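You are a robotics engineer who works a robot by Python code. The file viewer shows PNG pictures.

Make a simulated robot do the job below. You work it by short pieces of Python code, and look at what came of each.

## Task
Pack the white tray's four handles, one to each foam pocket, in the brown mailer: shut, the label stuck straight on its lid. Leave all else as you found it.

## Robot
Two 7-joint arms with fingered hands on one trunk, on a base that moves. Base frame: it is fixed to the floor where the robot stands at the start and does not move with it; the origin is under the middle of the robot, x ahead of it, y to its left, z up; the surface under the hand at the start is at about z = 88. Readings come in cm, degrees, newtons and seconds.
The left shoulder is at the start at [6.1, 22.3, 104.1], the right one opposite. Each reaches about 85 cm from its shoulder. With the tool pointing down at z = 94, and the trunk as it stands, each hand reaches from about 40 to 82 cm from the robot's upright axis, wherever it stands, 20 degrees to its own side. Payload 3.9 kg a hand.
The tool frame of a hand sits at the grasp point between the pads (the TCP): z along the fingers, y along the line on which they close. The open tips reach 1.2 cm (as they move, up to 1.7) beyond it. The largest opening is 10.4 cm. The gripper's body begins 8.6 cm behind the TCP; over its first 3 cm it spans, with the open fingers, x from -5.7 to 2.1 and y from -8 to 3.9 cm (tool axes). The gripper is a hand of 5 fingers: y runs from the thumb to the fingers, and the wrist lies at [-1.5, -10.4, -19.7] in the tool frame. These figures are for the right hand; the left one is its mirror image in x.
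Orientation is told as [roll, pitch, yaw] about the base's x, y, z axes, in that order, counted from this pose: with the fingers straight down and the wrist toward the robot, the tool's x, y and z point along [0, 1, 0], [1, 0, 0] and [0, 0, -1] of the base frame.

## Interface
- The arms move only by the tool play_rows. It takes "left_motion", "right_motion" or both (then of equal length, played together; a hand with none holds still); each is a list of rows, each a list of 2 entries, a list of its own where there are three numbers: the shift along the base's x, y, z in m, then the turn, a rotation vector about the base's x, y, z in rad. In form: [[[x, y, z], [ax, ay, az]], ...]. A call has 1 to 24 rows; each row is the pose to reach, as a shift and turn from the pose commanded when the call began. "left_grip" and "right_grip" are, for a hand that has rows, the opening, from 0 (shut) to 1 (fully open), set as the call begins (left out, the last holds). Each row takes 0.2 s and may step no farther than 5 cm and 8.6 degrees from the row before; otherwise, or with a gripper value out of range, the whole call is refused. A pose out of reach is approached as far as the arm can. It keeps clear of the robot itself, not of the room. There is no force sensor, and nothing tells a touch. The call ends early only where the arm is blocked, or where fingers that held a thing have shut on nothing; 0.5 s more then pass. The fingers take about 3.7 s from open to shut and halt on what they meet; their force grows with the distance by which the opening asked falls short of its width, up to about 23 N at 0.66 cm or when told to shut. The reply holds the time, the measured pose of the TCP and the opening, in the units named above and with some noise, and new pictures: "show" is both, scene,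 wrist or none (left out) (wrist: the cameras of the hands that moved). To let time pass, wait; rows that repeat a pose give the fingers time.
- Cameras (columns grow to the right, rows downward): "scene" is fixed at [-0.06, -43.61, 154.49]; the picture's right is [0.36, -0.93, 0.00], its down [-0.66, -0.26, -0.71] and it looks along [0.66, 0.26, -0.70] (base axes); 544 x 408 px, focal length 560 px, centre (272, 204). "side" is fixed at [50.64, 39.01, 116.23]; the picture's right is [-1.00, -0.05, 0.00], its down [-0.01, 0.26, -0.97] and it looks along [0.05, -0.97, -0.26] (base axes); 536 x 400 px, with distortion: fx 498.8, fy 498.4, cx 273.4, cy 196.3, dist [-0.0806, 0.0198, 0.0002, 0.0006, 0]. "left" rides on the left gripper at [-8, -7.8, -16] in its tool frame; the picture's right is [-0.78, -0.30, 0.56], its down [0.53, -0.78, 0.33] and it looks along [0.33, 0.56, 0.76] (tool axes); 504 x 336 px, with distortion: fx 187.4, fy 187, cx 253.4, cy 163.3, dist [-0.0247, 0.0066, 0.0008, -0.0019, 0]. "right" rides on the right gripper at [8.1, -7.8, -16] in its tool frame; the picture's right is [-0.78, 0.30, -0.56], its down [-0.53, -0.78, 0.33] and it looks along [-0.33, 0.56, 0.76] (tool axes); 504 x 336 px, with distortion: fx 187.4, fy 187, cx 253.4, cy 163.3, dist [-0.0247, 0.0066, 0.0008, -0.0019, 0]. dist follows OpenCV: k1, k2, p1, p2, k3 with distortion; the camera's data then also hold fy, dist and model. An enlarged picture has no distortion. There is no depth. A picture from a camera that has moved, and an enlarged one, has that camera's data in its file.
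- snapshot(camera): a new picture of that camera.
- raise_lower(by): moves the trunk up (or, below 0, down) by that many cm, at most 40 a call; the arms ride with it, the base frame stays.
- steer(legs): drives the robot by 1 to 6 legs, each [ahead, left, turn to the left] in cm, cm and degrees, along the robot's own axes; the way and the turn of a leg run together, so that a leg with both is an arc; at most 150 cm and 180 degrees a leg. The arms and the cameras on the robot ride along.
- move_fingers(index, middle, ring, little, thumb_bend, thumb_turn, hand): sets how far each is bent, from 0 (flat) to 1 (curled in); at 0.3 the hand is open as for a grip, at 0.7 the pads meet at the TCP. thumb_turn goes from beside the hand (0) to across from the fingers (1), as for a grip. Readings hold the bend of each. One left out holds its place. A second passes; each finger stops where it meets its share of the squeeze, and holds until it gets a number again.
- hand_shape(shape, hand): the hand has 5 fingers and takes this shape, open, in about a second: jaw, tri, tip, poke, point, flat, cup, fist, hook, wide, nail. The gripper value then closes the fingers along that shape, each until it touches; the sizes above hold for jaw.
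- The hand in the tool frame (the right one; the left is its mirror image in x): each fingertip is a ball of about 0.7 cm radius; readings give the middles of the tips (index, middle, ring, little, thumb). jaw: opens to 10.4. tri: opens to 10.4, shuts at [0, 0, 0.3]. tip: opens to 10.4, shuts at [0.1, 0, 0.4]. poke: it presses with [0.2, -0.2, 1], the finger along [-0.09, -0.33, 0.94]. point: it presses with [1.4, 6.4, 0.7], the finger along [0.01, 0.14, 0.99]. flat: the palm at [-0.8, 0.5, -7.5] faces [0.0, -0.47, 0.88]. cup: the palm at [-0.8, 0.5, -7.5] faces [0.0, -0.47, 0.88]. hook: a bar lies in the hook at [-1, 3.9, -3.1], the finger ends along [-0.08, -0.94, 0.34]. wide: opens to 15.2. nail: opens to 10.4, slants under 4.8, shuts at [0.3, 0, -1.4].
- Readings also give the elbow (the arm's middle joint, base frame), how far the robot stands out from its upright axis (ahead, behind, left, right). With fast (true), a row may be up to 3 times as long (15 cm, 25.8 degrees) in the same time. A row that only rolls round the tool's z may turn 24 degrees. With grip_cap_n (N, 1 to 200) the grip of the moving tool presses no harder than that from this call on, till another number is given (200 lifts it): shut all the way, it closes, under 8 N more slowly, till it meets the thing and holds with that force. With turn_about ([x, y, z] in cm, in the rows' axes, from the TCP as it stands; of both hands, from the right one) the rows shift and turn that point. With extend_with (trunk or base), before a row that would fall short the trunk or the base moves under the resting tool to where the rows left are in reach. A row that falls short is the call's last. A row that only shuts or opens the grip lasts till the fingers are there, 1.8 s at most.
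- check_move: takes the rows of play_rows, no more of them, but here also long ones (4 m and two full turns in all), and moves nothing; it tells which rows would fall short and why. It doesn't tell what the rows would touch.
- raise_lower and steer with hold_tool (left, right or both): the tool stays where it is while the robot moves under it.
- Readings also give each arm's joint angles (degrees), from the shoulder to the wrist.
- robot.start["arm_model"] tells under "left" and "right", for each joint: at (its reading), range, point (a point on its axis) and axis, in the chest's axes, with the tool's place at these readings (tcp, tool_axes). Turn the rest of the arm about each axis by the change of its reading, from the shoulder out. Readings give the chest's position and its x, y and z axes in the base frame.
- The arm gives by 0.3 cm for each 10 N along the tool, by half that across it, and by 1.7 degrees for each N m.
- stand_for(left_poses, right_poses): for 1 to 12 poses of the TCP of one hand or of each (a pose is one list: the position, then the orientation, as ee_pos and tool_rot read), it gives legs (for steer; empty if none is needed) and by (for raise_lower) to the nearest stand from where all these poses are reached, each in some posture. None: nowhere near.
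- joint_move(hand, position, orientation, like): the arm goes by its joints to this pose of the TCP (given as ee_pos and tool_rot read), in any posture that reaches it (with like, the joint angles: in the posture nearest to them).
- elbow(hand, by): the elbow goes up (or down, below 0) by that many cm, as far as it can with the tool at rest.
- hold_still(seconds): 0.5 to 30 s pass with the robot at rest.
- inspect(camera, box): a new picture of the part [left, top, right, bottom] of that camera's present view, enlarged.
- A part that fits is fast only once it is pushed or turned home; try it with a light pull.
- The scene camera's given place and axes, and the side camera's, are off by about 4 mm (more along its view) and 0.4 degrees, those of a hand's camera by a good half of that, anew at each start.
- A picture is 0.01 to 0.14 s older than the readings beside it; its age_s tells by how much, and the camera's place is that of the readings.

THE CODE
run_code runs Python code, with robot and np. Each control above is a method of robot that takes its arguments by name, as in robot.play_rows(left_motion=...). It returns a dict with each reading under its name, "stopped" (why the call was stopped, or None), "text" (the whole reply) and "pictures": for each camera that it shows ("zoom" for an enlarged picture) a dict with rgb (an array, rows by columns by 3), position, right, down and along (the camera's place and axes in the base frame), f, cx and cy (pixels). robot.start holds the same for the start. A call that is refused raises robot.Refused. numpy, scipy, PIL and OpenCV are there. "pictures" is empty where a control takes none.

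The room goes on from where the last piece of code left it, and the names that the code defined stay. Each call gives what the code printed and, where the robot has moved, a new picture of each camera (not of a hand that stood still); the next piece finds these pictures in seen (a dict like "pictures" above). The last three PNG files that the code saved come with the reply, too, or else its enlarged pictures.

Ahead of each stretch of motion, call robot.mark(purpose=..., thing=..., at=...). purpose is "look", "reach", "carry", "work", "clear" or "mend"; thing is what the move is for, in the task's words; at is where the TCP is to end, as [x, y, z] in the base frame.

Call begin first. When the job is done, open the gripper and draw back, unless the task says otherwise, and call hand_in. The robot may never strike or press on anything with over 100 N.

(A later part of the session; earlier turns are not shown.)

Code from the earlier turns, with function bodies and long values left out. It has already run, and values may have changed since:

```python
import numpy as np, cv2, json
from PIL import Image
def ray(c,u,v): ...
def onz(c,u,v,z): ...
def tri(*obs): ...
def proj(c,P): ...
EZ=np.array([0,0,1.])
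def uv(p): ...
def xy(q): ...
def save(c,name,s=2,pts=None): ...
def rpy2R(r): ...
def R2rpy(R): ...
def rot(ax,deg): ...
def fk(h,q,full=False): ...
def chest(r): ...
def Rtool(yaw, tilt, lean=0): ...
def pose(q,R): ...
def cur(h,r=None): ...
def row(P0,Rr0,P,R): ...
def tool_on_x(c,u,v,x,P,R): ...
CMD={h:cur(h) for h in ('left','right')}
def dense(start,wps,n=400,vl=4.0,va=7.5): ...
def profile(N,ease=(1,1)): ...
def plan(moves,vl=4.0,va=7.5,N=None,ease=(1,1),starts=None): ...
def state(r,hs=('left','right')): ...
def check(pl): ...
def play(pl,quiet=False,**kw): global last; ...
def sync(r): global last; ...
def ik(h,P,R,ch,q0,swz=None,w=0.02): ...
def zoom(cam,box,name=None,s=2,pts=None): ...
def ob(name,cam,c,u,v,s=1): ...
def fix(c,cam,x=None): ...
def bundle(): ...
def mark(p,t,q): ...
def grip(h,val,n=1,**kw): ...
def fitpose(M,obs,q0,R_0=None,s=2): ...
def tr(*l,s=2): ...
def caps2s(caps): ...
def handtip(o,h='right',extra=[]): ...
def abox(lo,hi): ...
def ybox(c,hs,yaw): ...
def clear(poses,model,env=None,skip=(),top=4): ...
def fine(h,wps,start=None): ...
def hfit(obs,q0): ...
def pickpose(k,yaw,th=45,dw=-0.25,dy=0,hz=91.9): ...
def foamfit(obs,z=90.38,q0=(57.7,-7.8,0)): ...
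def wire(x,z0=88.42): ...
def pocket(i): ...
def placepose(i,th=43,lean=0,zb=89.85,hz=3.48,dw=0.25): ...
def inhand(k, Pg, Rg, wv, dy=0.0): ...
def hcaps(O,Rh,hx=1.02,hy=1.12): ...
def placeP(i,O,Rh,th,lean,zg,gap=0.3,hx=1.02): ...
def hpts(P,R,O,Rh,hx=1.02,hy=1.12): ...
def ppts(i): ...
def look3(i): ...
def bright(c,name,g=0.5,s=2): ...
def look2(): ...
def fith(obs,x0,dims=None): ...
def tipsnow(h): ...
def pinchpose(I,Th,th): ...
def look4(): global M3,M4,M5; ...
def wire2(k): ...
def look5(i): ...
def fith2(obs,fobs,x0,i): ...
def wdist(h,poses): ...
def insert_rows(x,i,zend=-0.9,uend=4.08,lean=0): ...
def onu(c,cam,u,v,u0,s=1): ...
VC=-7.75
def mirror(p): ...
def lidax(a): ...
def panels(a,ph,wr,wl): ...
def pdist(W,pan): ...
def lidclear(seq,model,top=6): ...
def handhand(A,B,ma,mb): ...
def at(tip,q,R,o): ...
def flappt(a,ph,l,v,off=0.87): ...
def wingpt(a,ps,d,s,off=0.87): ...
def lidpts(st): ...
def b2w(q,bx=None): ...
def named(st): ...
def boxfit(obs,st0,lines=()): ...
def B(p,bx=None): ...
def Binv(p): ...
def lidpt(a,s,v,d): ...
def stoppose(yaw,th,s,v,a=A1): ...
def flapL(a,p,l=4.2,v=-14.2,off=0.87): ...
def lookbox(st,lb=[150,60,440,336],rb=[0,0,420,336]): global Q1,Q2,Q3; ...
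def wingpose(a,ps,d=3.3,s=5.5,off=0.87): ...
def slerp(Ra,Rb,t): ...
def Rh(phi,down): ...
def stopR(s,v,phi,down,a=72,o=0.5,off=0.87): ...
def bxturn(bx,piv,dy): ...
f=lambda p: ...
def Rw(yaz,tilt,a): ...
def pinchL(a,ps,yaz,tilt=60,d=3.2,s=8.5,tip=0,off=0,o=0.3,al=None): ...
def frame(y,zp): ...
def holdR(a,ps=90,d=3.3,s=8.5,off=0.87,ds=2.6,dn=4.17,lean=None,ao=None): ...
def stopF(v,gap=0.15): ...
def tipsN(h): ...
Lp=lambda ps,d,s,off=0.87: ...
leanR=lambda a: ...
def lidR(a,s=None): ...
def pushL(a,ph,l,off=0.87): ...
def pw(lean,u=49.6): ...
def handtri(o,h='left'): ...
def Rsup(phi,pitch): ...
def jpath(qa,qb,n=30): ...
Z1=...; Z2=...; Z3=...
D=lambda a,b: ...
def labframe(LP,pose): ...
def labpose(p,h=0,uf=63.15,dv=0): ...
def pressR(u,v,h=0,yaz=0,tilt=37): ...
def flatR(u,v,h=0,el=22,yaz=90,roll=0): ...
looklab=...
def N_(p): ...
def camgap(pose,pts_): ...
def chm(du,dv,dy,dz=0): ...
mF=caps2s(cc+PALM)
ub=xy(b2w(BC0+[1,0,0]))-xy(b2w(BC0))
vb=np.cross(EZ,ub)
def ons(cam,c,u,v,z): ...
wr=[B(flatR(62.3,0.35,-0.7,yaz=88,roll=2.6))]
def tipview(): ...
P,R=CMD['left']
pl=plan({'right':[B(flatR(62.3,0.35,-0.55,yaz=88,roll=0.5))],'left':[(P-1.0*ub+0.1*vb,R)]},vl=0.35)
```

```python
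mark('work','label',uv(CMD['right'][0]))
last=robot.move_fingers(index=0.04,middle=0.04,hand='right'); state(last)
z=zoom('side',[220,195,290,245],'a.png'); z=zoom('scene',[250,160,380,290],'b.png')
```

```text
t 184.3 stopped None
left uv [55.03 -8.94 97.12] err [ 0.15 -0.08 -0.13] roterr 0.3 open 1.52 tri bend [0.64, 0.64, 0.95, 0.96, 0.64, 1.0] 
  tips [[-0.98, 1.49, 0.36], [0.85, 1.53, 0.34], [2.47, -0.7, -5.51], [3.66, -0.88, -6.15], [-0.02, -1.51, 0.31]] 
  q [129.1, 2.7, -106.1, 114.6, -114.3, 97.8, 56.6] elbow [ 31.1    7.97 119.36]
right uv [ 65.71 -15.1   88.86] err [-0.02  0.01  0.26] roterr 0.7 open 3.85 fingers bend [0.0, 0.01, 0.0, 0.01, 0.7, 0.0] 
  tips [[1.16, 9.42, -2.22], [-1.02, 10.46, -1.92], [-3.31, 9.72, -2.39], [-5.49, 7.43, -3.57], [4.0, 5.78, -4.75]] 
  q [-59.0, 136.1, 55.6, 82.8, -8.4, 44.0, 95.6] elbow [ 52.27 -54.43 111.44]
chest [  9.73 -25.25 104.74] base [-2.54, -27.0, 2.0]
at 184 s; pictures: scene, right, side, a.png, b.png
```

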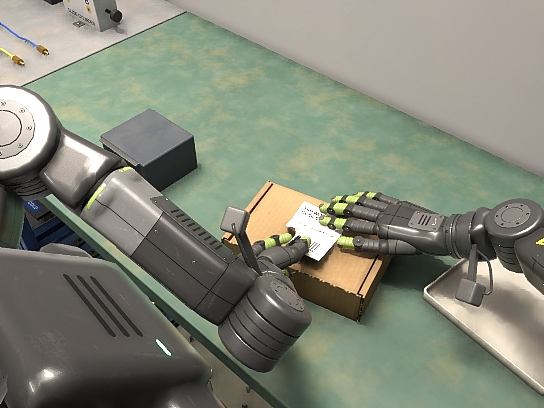

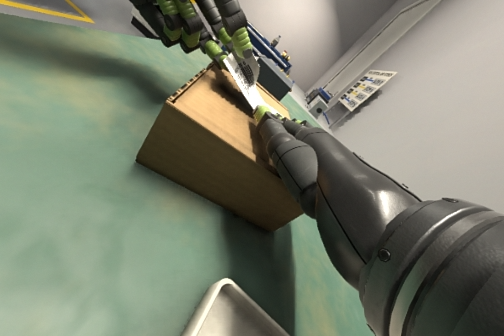

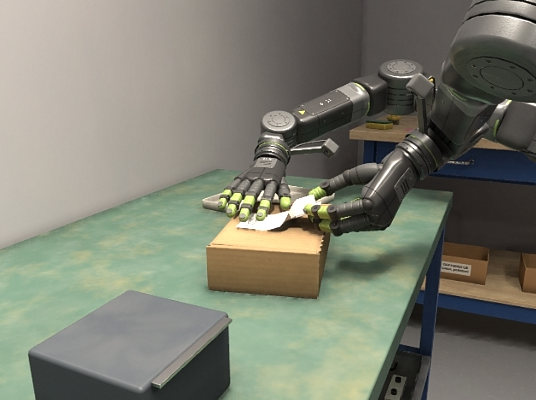

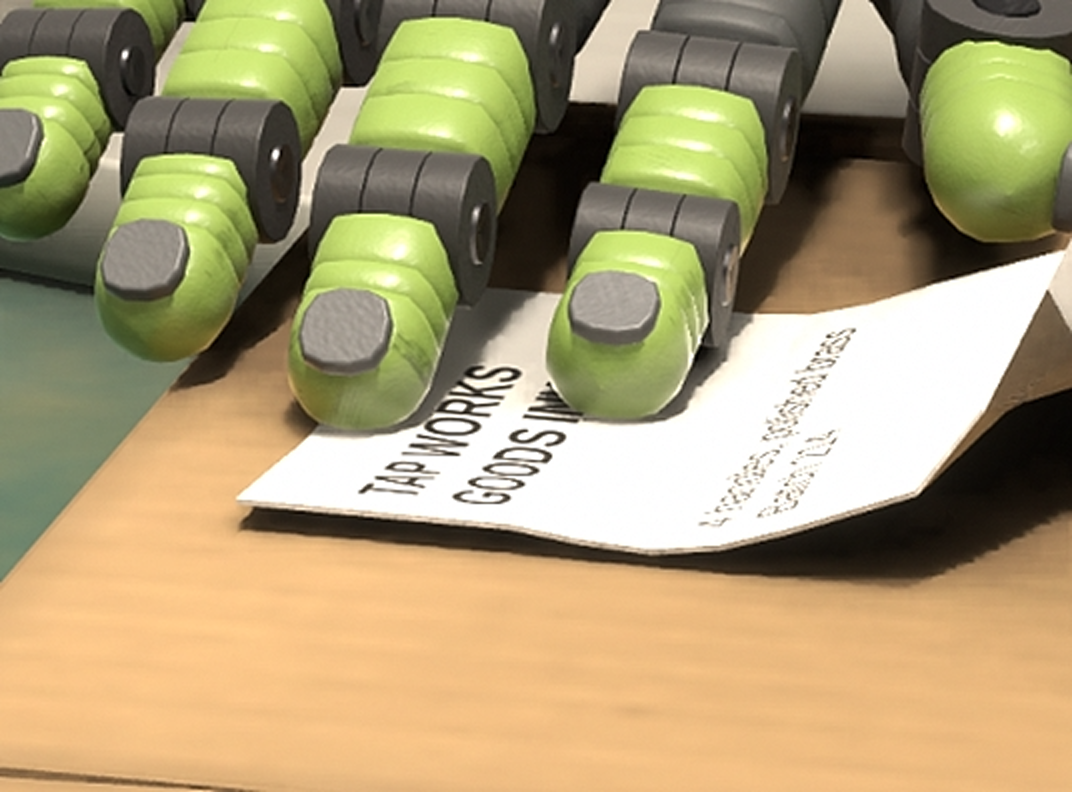

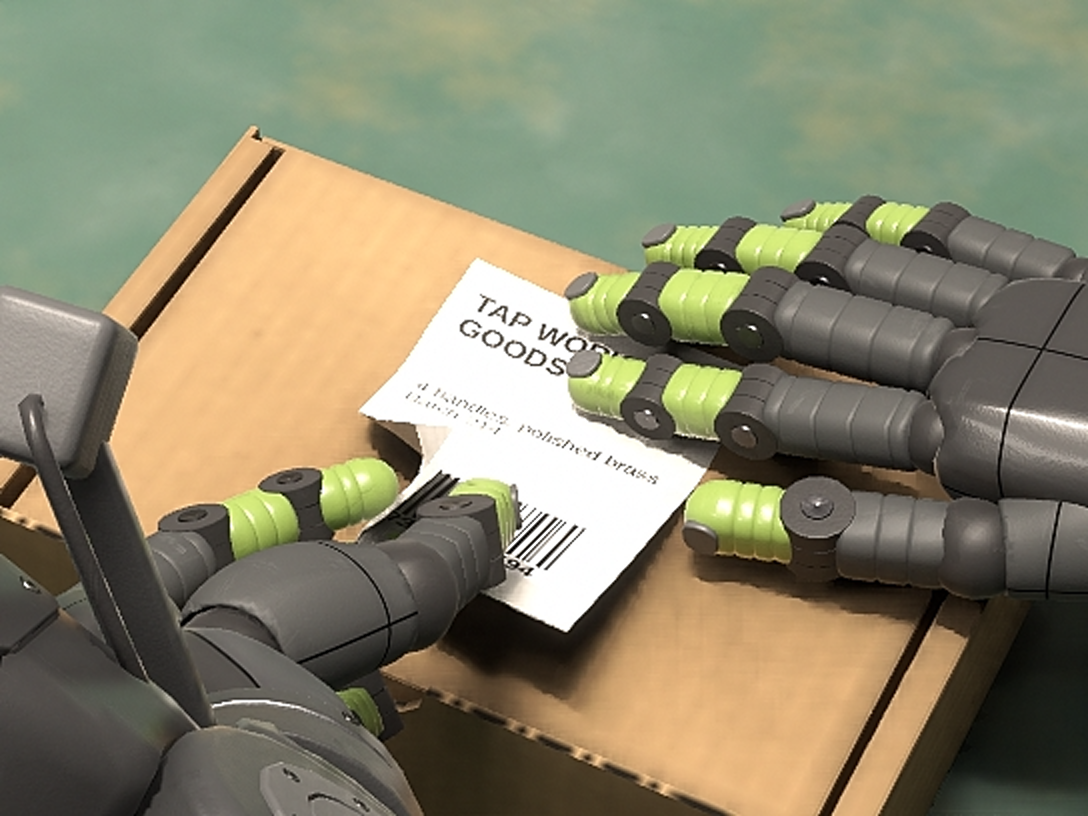

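```python
P,R=CMD['left']
pl=plan({'left':[(P-0.7*ub+0.1*vb,R)]},vl=0.35)
mark('clear','label',uv(P-2.5*ub))
r=play(pl); z=zoom('side',[220,185,345,250],'a.png'); z=zoom('scene',[250,160,380,290],'b.png'); z=zoom('left',[225,155,325,240],'c.png')
```

```text
t 185.4 stopped None
left uv [54.28 -9.08 97.09] err [ 0.11 -0.14 -0.16] roterr 0.3 open 1.51 tri bend [0.64, 0.65, 0.95, 0.96, 0.64, 1.0] 
  tips [[-0.98, 1.49, 0.36], [0.92, 1.38, 0.45], [2.47, -0.7, -5.51], [3.66, -0.88, -6.15], [-0.02, -1.51, 0.31]] 
  q [129.3, 2.8, -105.7, 116.0, -113.8, 98.5, 57.6] elbow [ 30.93   8.05 119.31]
chest [  9.91 -25.1  104.6 ] base [-2.54, -27.01, 2.0]
at 186 s; pictures: scene, left, side, a.png, b.png, c.png
```

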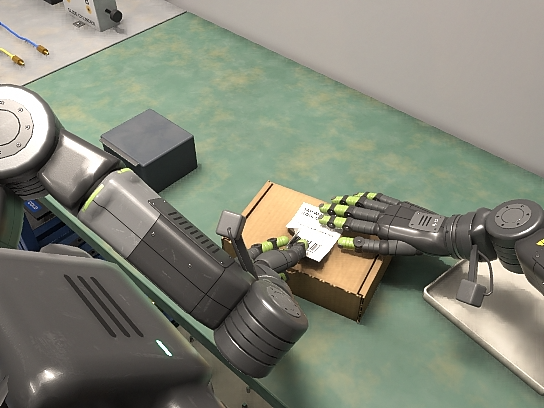

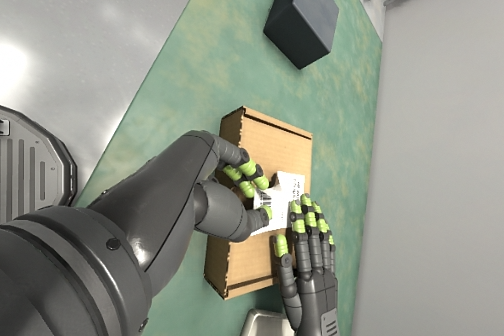

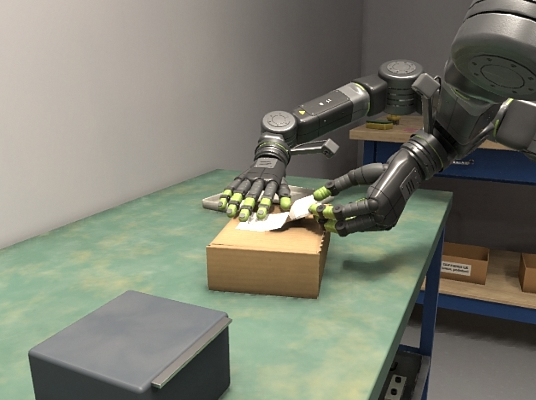

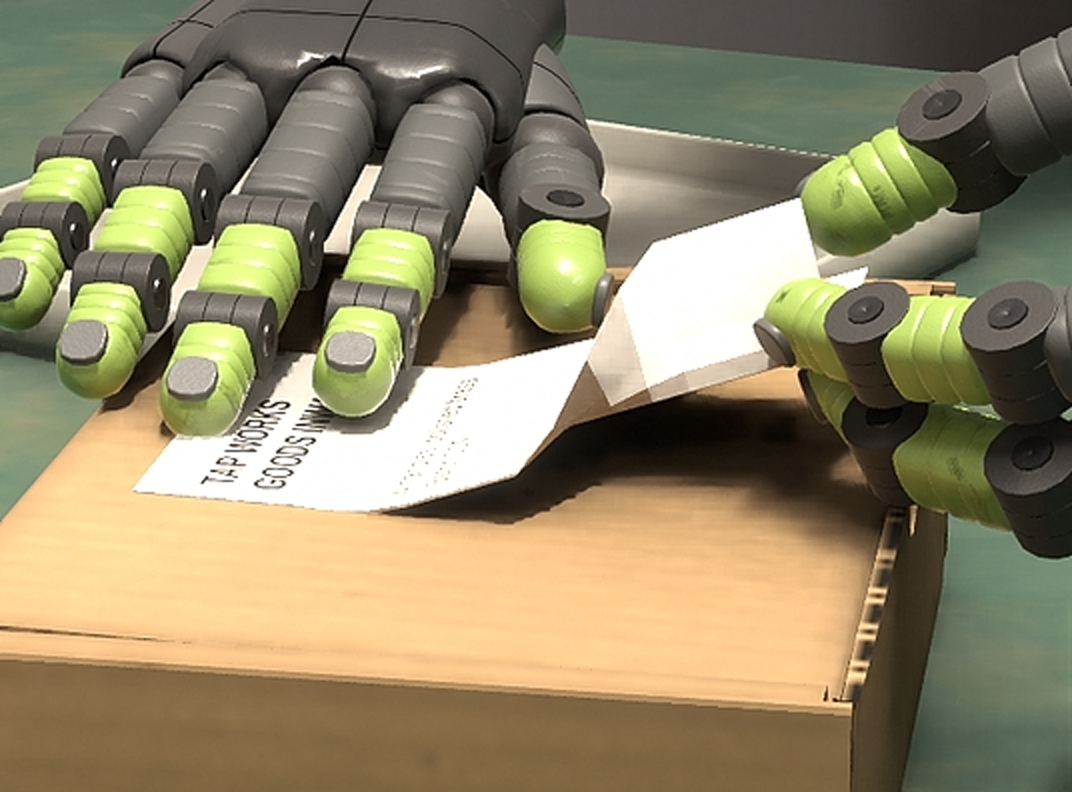

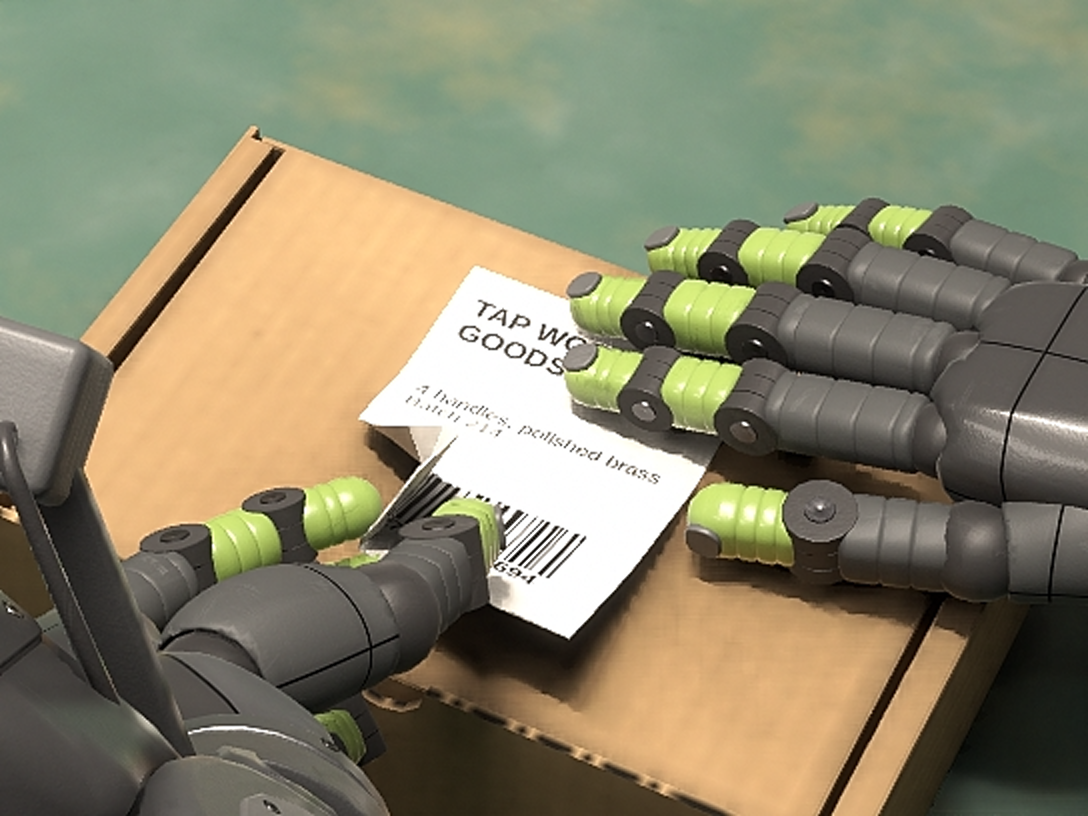

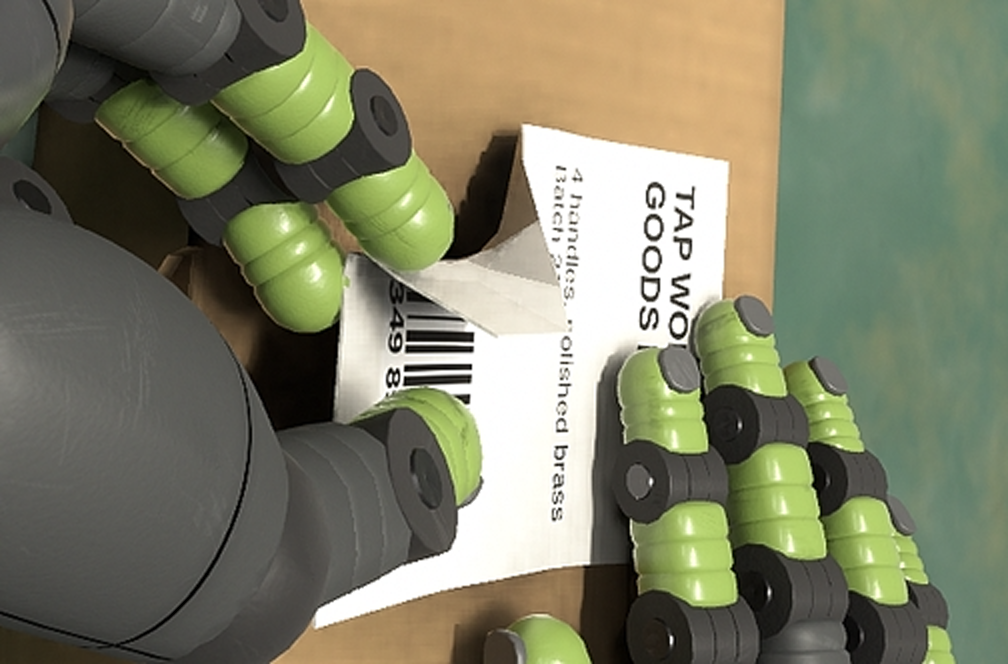

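```python
Zs=zoom('scene',[250,160,380,290]); print('FL before',ons('scene',Zs,474,266,94.15))
pl=plan({h:[(CMD[h][0]+0.55*ub,CMD[h][1])] for h in ('left','right')},vl=0.3)
mark('mend','label',uv(pl['right'][-1][0]))
r=play(pl); looklab(sb=[250,160,380,290],lb=[225,155,325,240],db=[220,185,345,250])
```

```text
FL before [62.54  3.75 94.15]
t 186.4 stopped None
left uv [54.75 -8.71 97.12] err [ 0.05  0.09 -0.13] roterr 0.3 open 1.58 tri bend [0.64, 0.64, 0.95, 0.96, 0.64, 1.0] 
  tips [[-0.98, 1.49, 0.36], [0.84, 1.48, 0.24], [2.47, -0.7, -5.51], [3.66, -0.88, -6.15], [-0.02, -1.51, 0.31]] 
  q [129.1, 3.0, -106.0, 115.0, -114.2, 97.9, 56.7] elbow [ 30.92   8.33 118.89]
right uv [ 66.22 -14.92  88.76] err [-0.04  0.06  0.16] roterr 0.8 open 3.87 fingers bend [0.0, 0.0, 0.0, 0.01, 0.7, 0.0] 
  tips [[1.34, 9.68, -2.52], [-0.94, 10.57, -1.85], [-3.31, 9.72, -2.39], [-5.49, 7.43, -3.57], [4.0, 5.78, -4.75]] 
  q [-59.7, 136.9, 55.9, 81.0, -8.1, 44.9, 95.0] elbow [ 52.21 -53.87 111.51]
chest [  9.94 -25.07 104.59] base [-2.54, -27.0, 2.0]
at 186 s; pictures: scene, right, left, side, a.png, b.png, c.png
```

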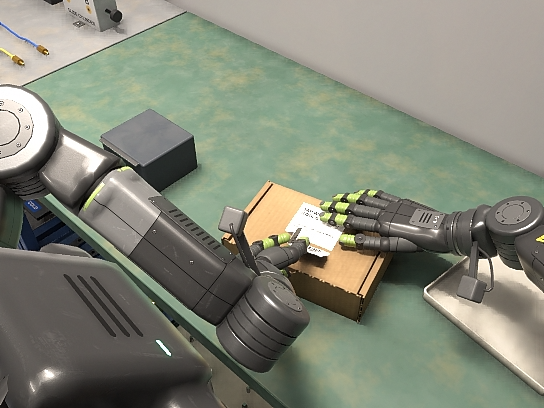

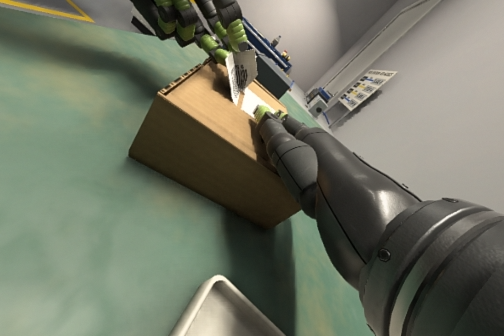

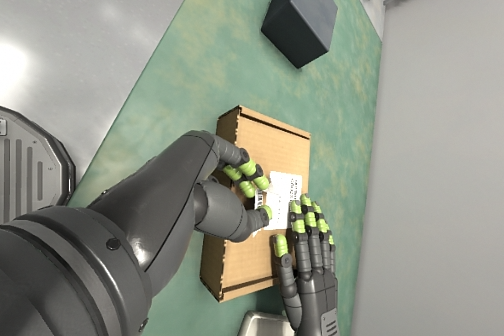

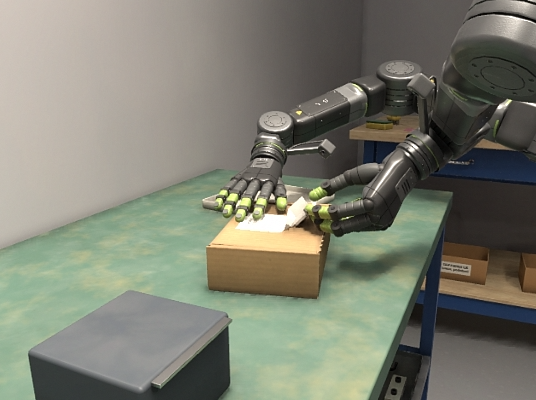

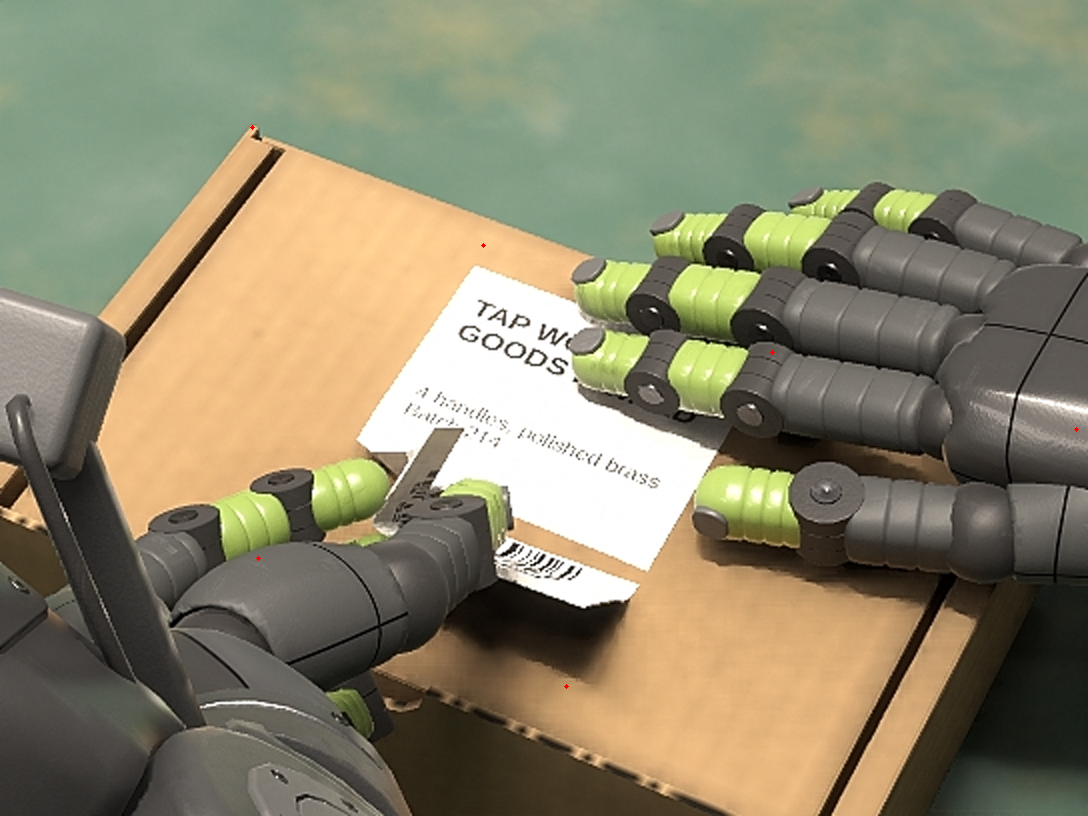

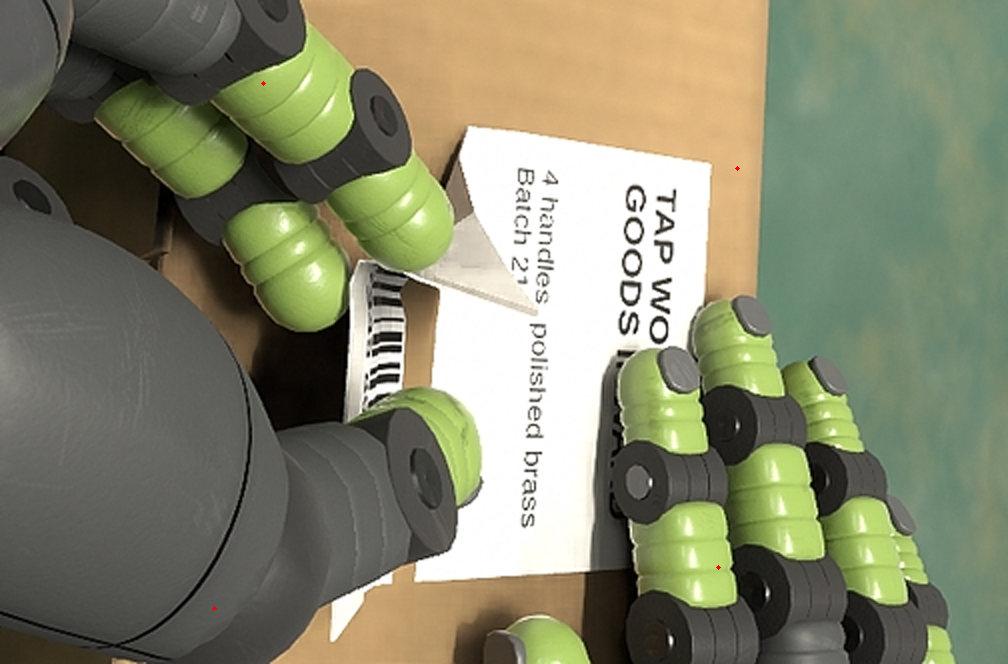

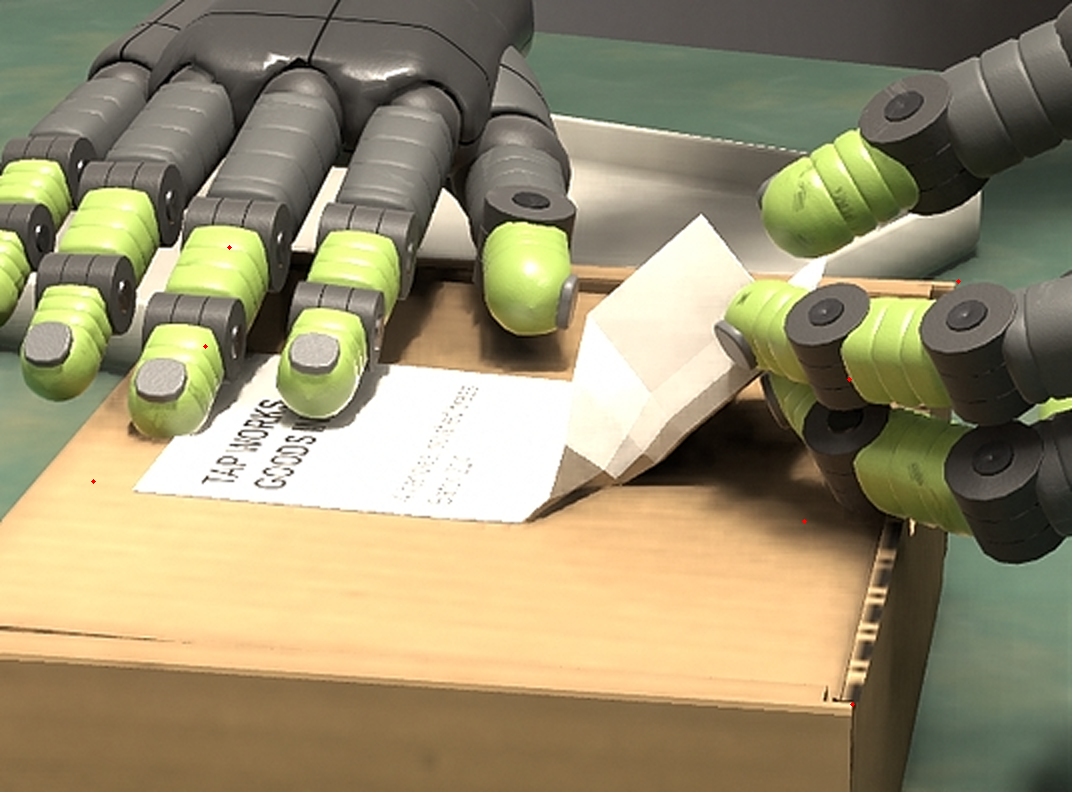

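```python
P,R=CMD['left']
pl=plan({'left':[(P-0.8*ub+0.1*vb,R),(P-1.8*ub+0.5*vb,R),(P-4*ub+1.2*vb,R)]},vl=0.6)
if check(pl):
    mark('clear','label',uv(pl['left'][-1][0]))
    r=play(pl); looklab(sb=[250,160,380,290],lb=[225,145,345,245],db=[220,185,345,250])
```

```text
9 rows: every row is in reach
t 188.6 stopped None
left uv [50.65 -8.52 97.29] err [0.11 0.08 0.04] roterr 0.3 open 1.58 tri bend [0.64, 0.64, 0.95, 0.96, 0.64, 1.0] 
  tips [[-0.98, 1.49, 0.36], [0.84, 1.48, 0.24], [2.47, -0.7, -5.51], [3.66, -0.88, -6.15], [-0.02, -1.51, 0.31]] 
  q [130.6, 4.2, -104.8, 123.4, -111.6, 101.0, 62.8] elbow [ 30.23   8.63 119.94]
chest [  9.62 -25.08 104.76] base [-2.54, -27.01, 2.0]
at 189 s; pictures: scene, left, side, a.png, b.png, c.png
```

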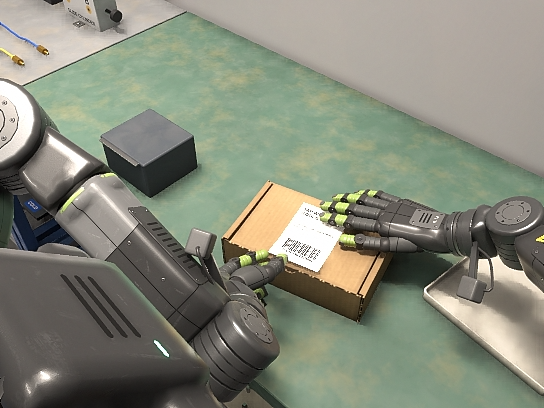

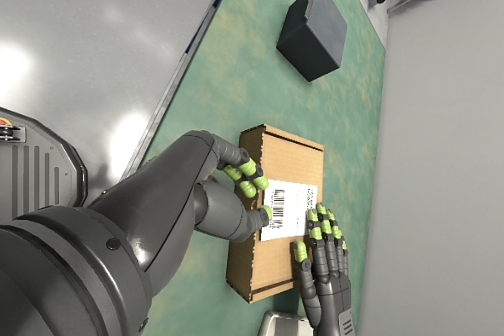

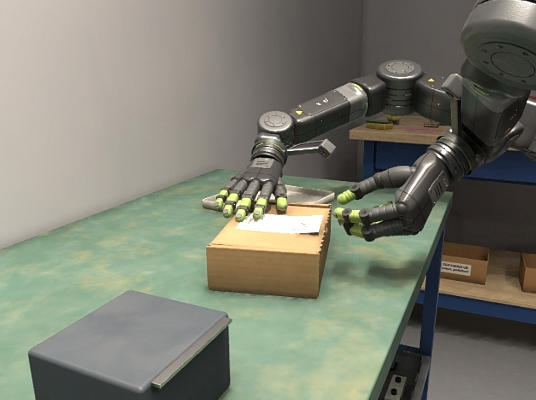

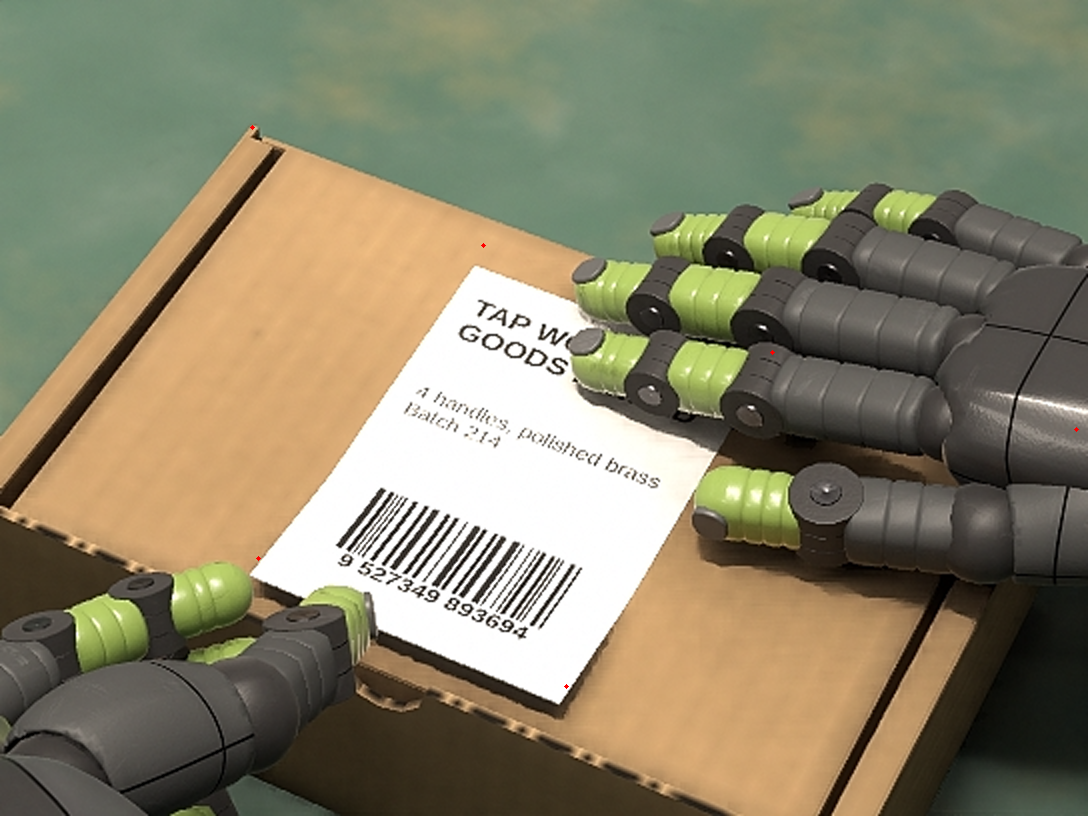

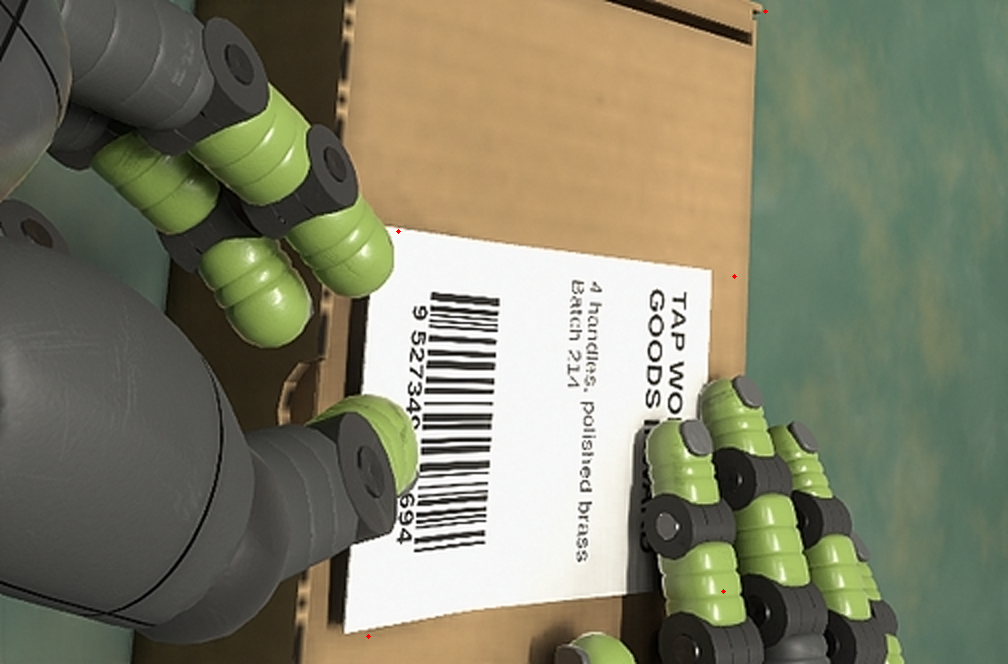

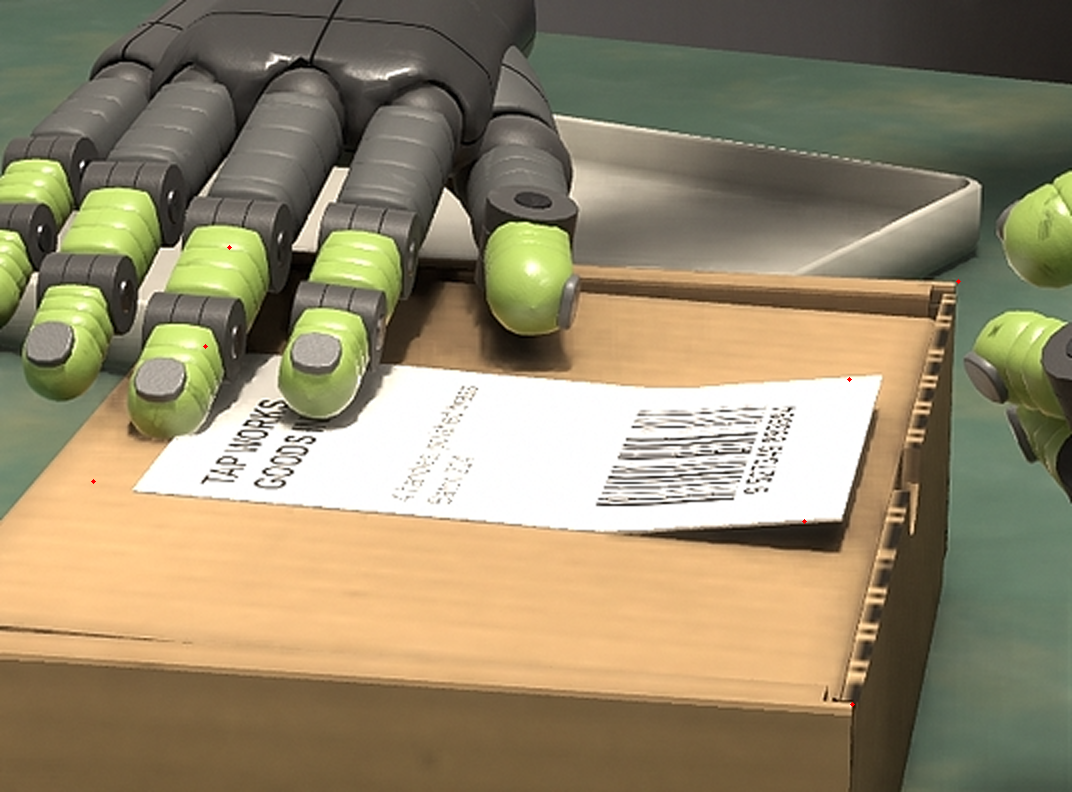

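```python
zl=lambda u:-(62.5-u)*0.031
def dab(u,v,up=1.5): return [B(flatR(u,v,zl(u)+h,yaz=88,roll=3.5)) for h in (up,0.3,-0.35,-0.35)]
def dabs(lst,start):
    rows=[]; pu,pv=start
    for u,v in lst:
        rows.append(B(flatR(pu+0.12*(u-pu),pv+0.12*(v-pv),zl(pu)+1.4,yaz=88,roll=3.5)))
        rows+=dab(u,v); pu,pv=u,v
    return rows
rows=dabs([(58.4,0.5),(54.2,0.5)],(62.85,0.35))
P,R=CMD['left']; REST=(xy([45,12,104]),rot(EZ,-20)@R)
pL=plan({'left':[(P-1.5*ub+4*vb+[0,0,2.5],rot(EZ,-4)@R),REST]},N=len(rows))
pl={'right':rows,'left':pL['left']}; print(len(rows),len(pL['left']),wdist('left',pL['left']))
handhand(pl['left'],pl['right'],handtri(8),mF); lidclear([(Binv(p),[-1.8,90,85,85]) for p in pl['left']],handtri(5),2); clear(pl['left'],handtri(10.4),skip=('front','lwall','rwall','back','label'))
lidclear([(Binv(p),[-1.8,90,85,85]) for p in rows],mF,4)
if check(pl):
    mark('work','label',uv(rows[-1][0]))
    r=play(pl,left_grip=0.7); looklab(sb=[250,160,380,290],lb=[225,145,345,245],db=[220,185,345,250])
```

```text
10 10 [32. 30. 28. 26. 25. 25. 25. 25. 26. 26.]
hand-hand (8.4, 'ttip', 'thumb', 1)
[('front', (2.64, 'mtip', 0)), ('lid', (3.02, 'mtip', 0))]
[('table', (4.88, 'mtip', 0)), ('disp', (7.93, 'itip', 9)), ('tray', (20.2, 'ttip', 0))]
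[('lid', (-0.28, 'middle', 3)), ('rwall', (0.01, 'tbase', 3)), ('front', (0.27, 'tbase', 9)), ('wR', (0.41, 'thumb', 3))]
10 rows: every row is in reach
t 191.7 stopped None
right uv [ 58.17 -16.93  88.67] err [ 0.05 -0.09  0.17] roterr 0.9 open 3.87 fingers bend [0.0, 0.02, 0.0, 0.01, 0.7, 0.0] 
  tips [[1.34, 9.68, -2.52], [-1.47, 10.27, -1.69], [-3.2, 9.83, -2.38], [-5.49, 7.43, -3.57], [4.0, 5.78, -4.75]] 
  q [-51.9, 127.3, 50.8, 104.9, -13.8, 30.7, 98.1] elbow [ 49.44 -59.43 112.84]
left uv [ 45.25  11.99 103.92] err [ 0.25 -0.01 -0.08] roterr 0.4 open 7.35 tri bend [0.42, 0.42, 0.95, 0.96, 0.42, 0.99] 
  tips [[-0.91, 4.3, 0.44], [0.91, 4.3, 0.4], [2.47, -0.7, -5.51], [3.66, -0.88, -6.15], [-0.04, -4.54, 0.32]] 
  q [139.7, 66.3, -107.6, 138.1, -118.1, 71.5, 4.9] elbow [  3.69  28.4  113.1 ]
chest [  9.66 -25.06 104.67] base [-2.54, -27.01, 2.0]
at 192 s; pictures: scene, right, left, side, a.png, b.png, c.png
```

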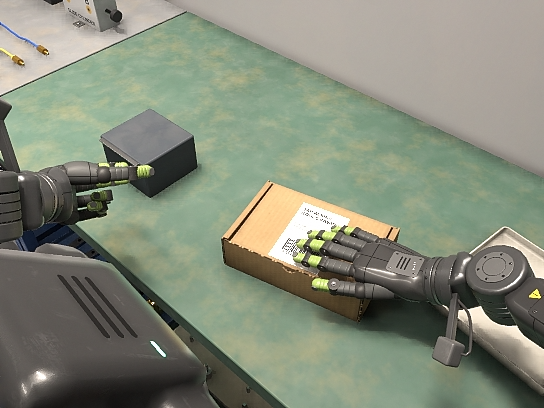

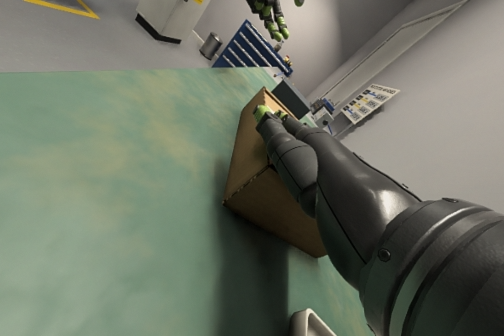

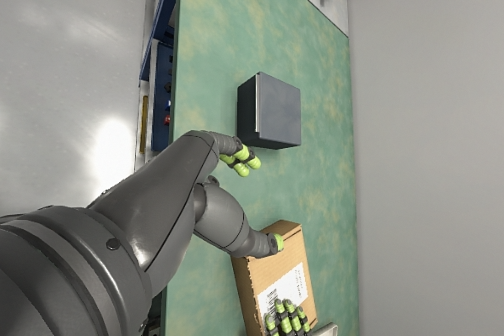

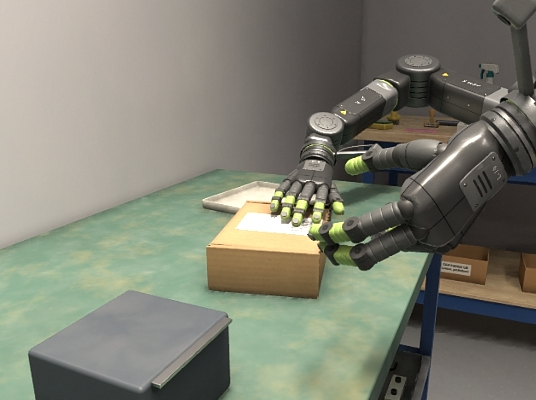

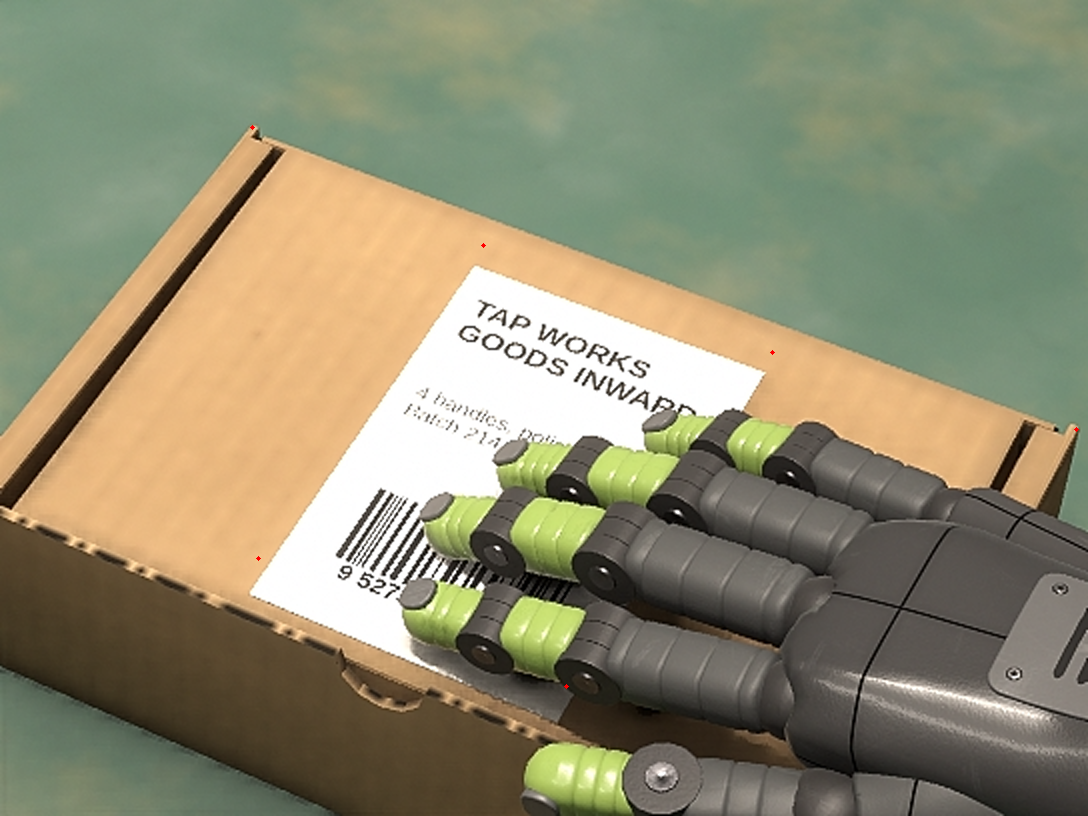

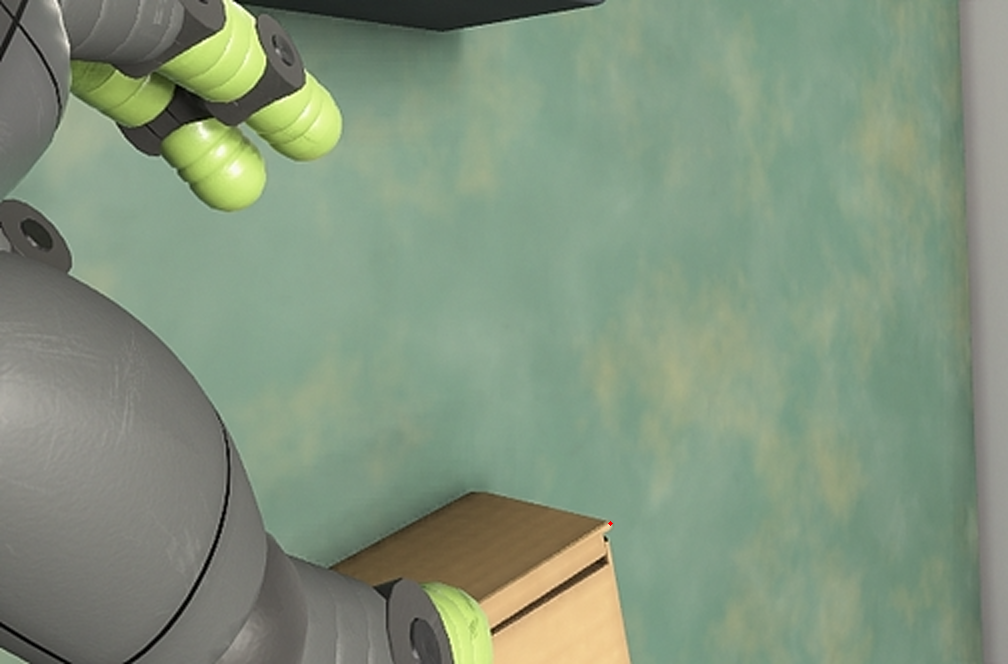

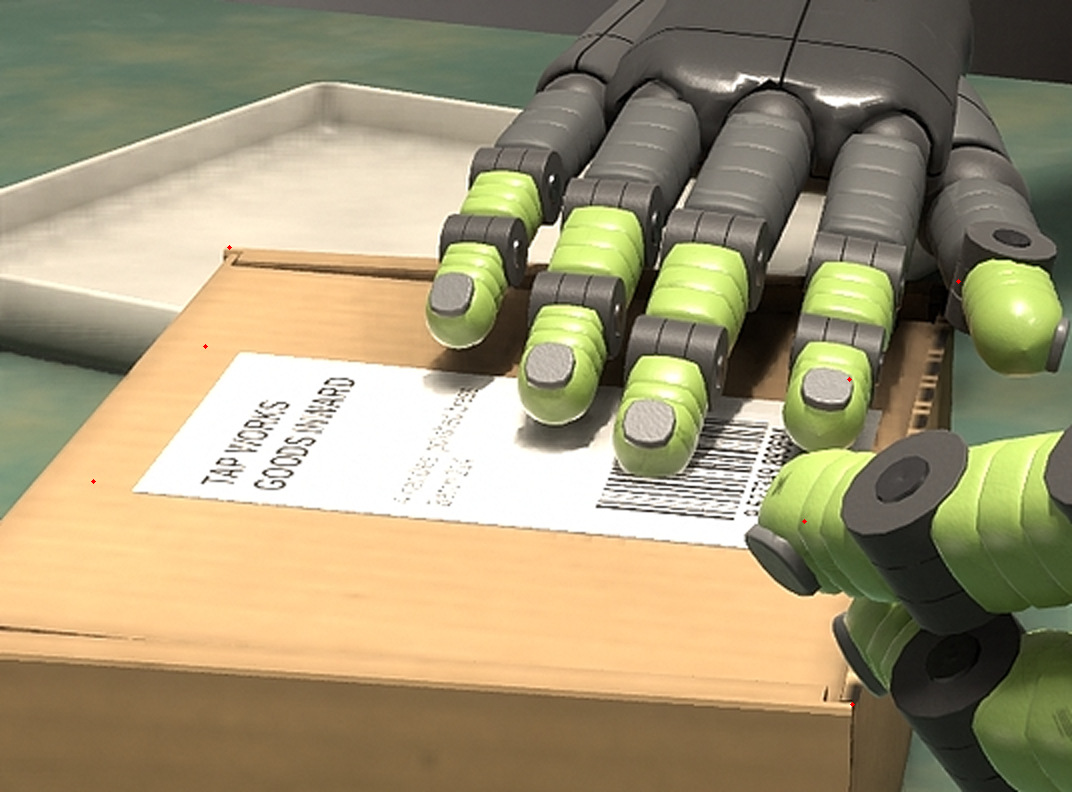

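```python
mark('work','label',uv(CMD['right'][0]))
last=robot.move_fingers(index=0.06,ring=0.05,hand='right'); state(last,('right',)); print([ (N_(t)-[0,VC,0]).round(2) for t in tipsnow('right')])
z=zoom('side',[250,185,345,245],'a.png'); z=zoom('left',[240,250,340,336],'b.png'); z=zoom('right',[200,80,330,220],'c.png')
```

```text
t 193.0 stopped None
right uv [ 58.19 -16.87  88.85] err [ 0.07 -0.03  0.35] roterr 1.2 open 3.93 fingers bend [0.02, 0.02, 0.04, 0.01, 0.7, 0.0] 
  tips [[1.03, 9.39, -2.11], [-1.4, 10.29, -1.59], [-3.18, 9.32, -1.89], [-5.49, 7.43, -3.57], [4.0, 5.78, -4.75]] 
  q [-52.0, 127.2, 51.0, 104.9, -13.7, 30.7, 97.9] elbow [ 49.72 -59.43 112.47]
chest [  9.63 -25.04 104.67] base [-2.54, -27.0, 2.0]
[array([52.05, -0.61, 93.9 ]), array([54.54,  0.33, 93.9 ]), array([56.32, -0.84, 93.9 ]), array([58.45, -3.18, 95.  ]), array([48.9 , -4.97, 94.7 ])]
at 193 s; pictures: scene, side, a.png, b.png, c.png
```

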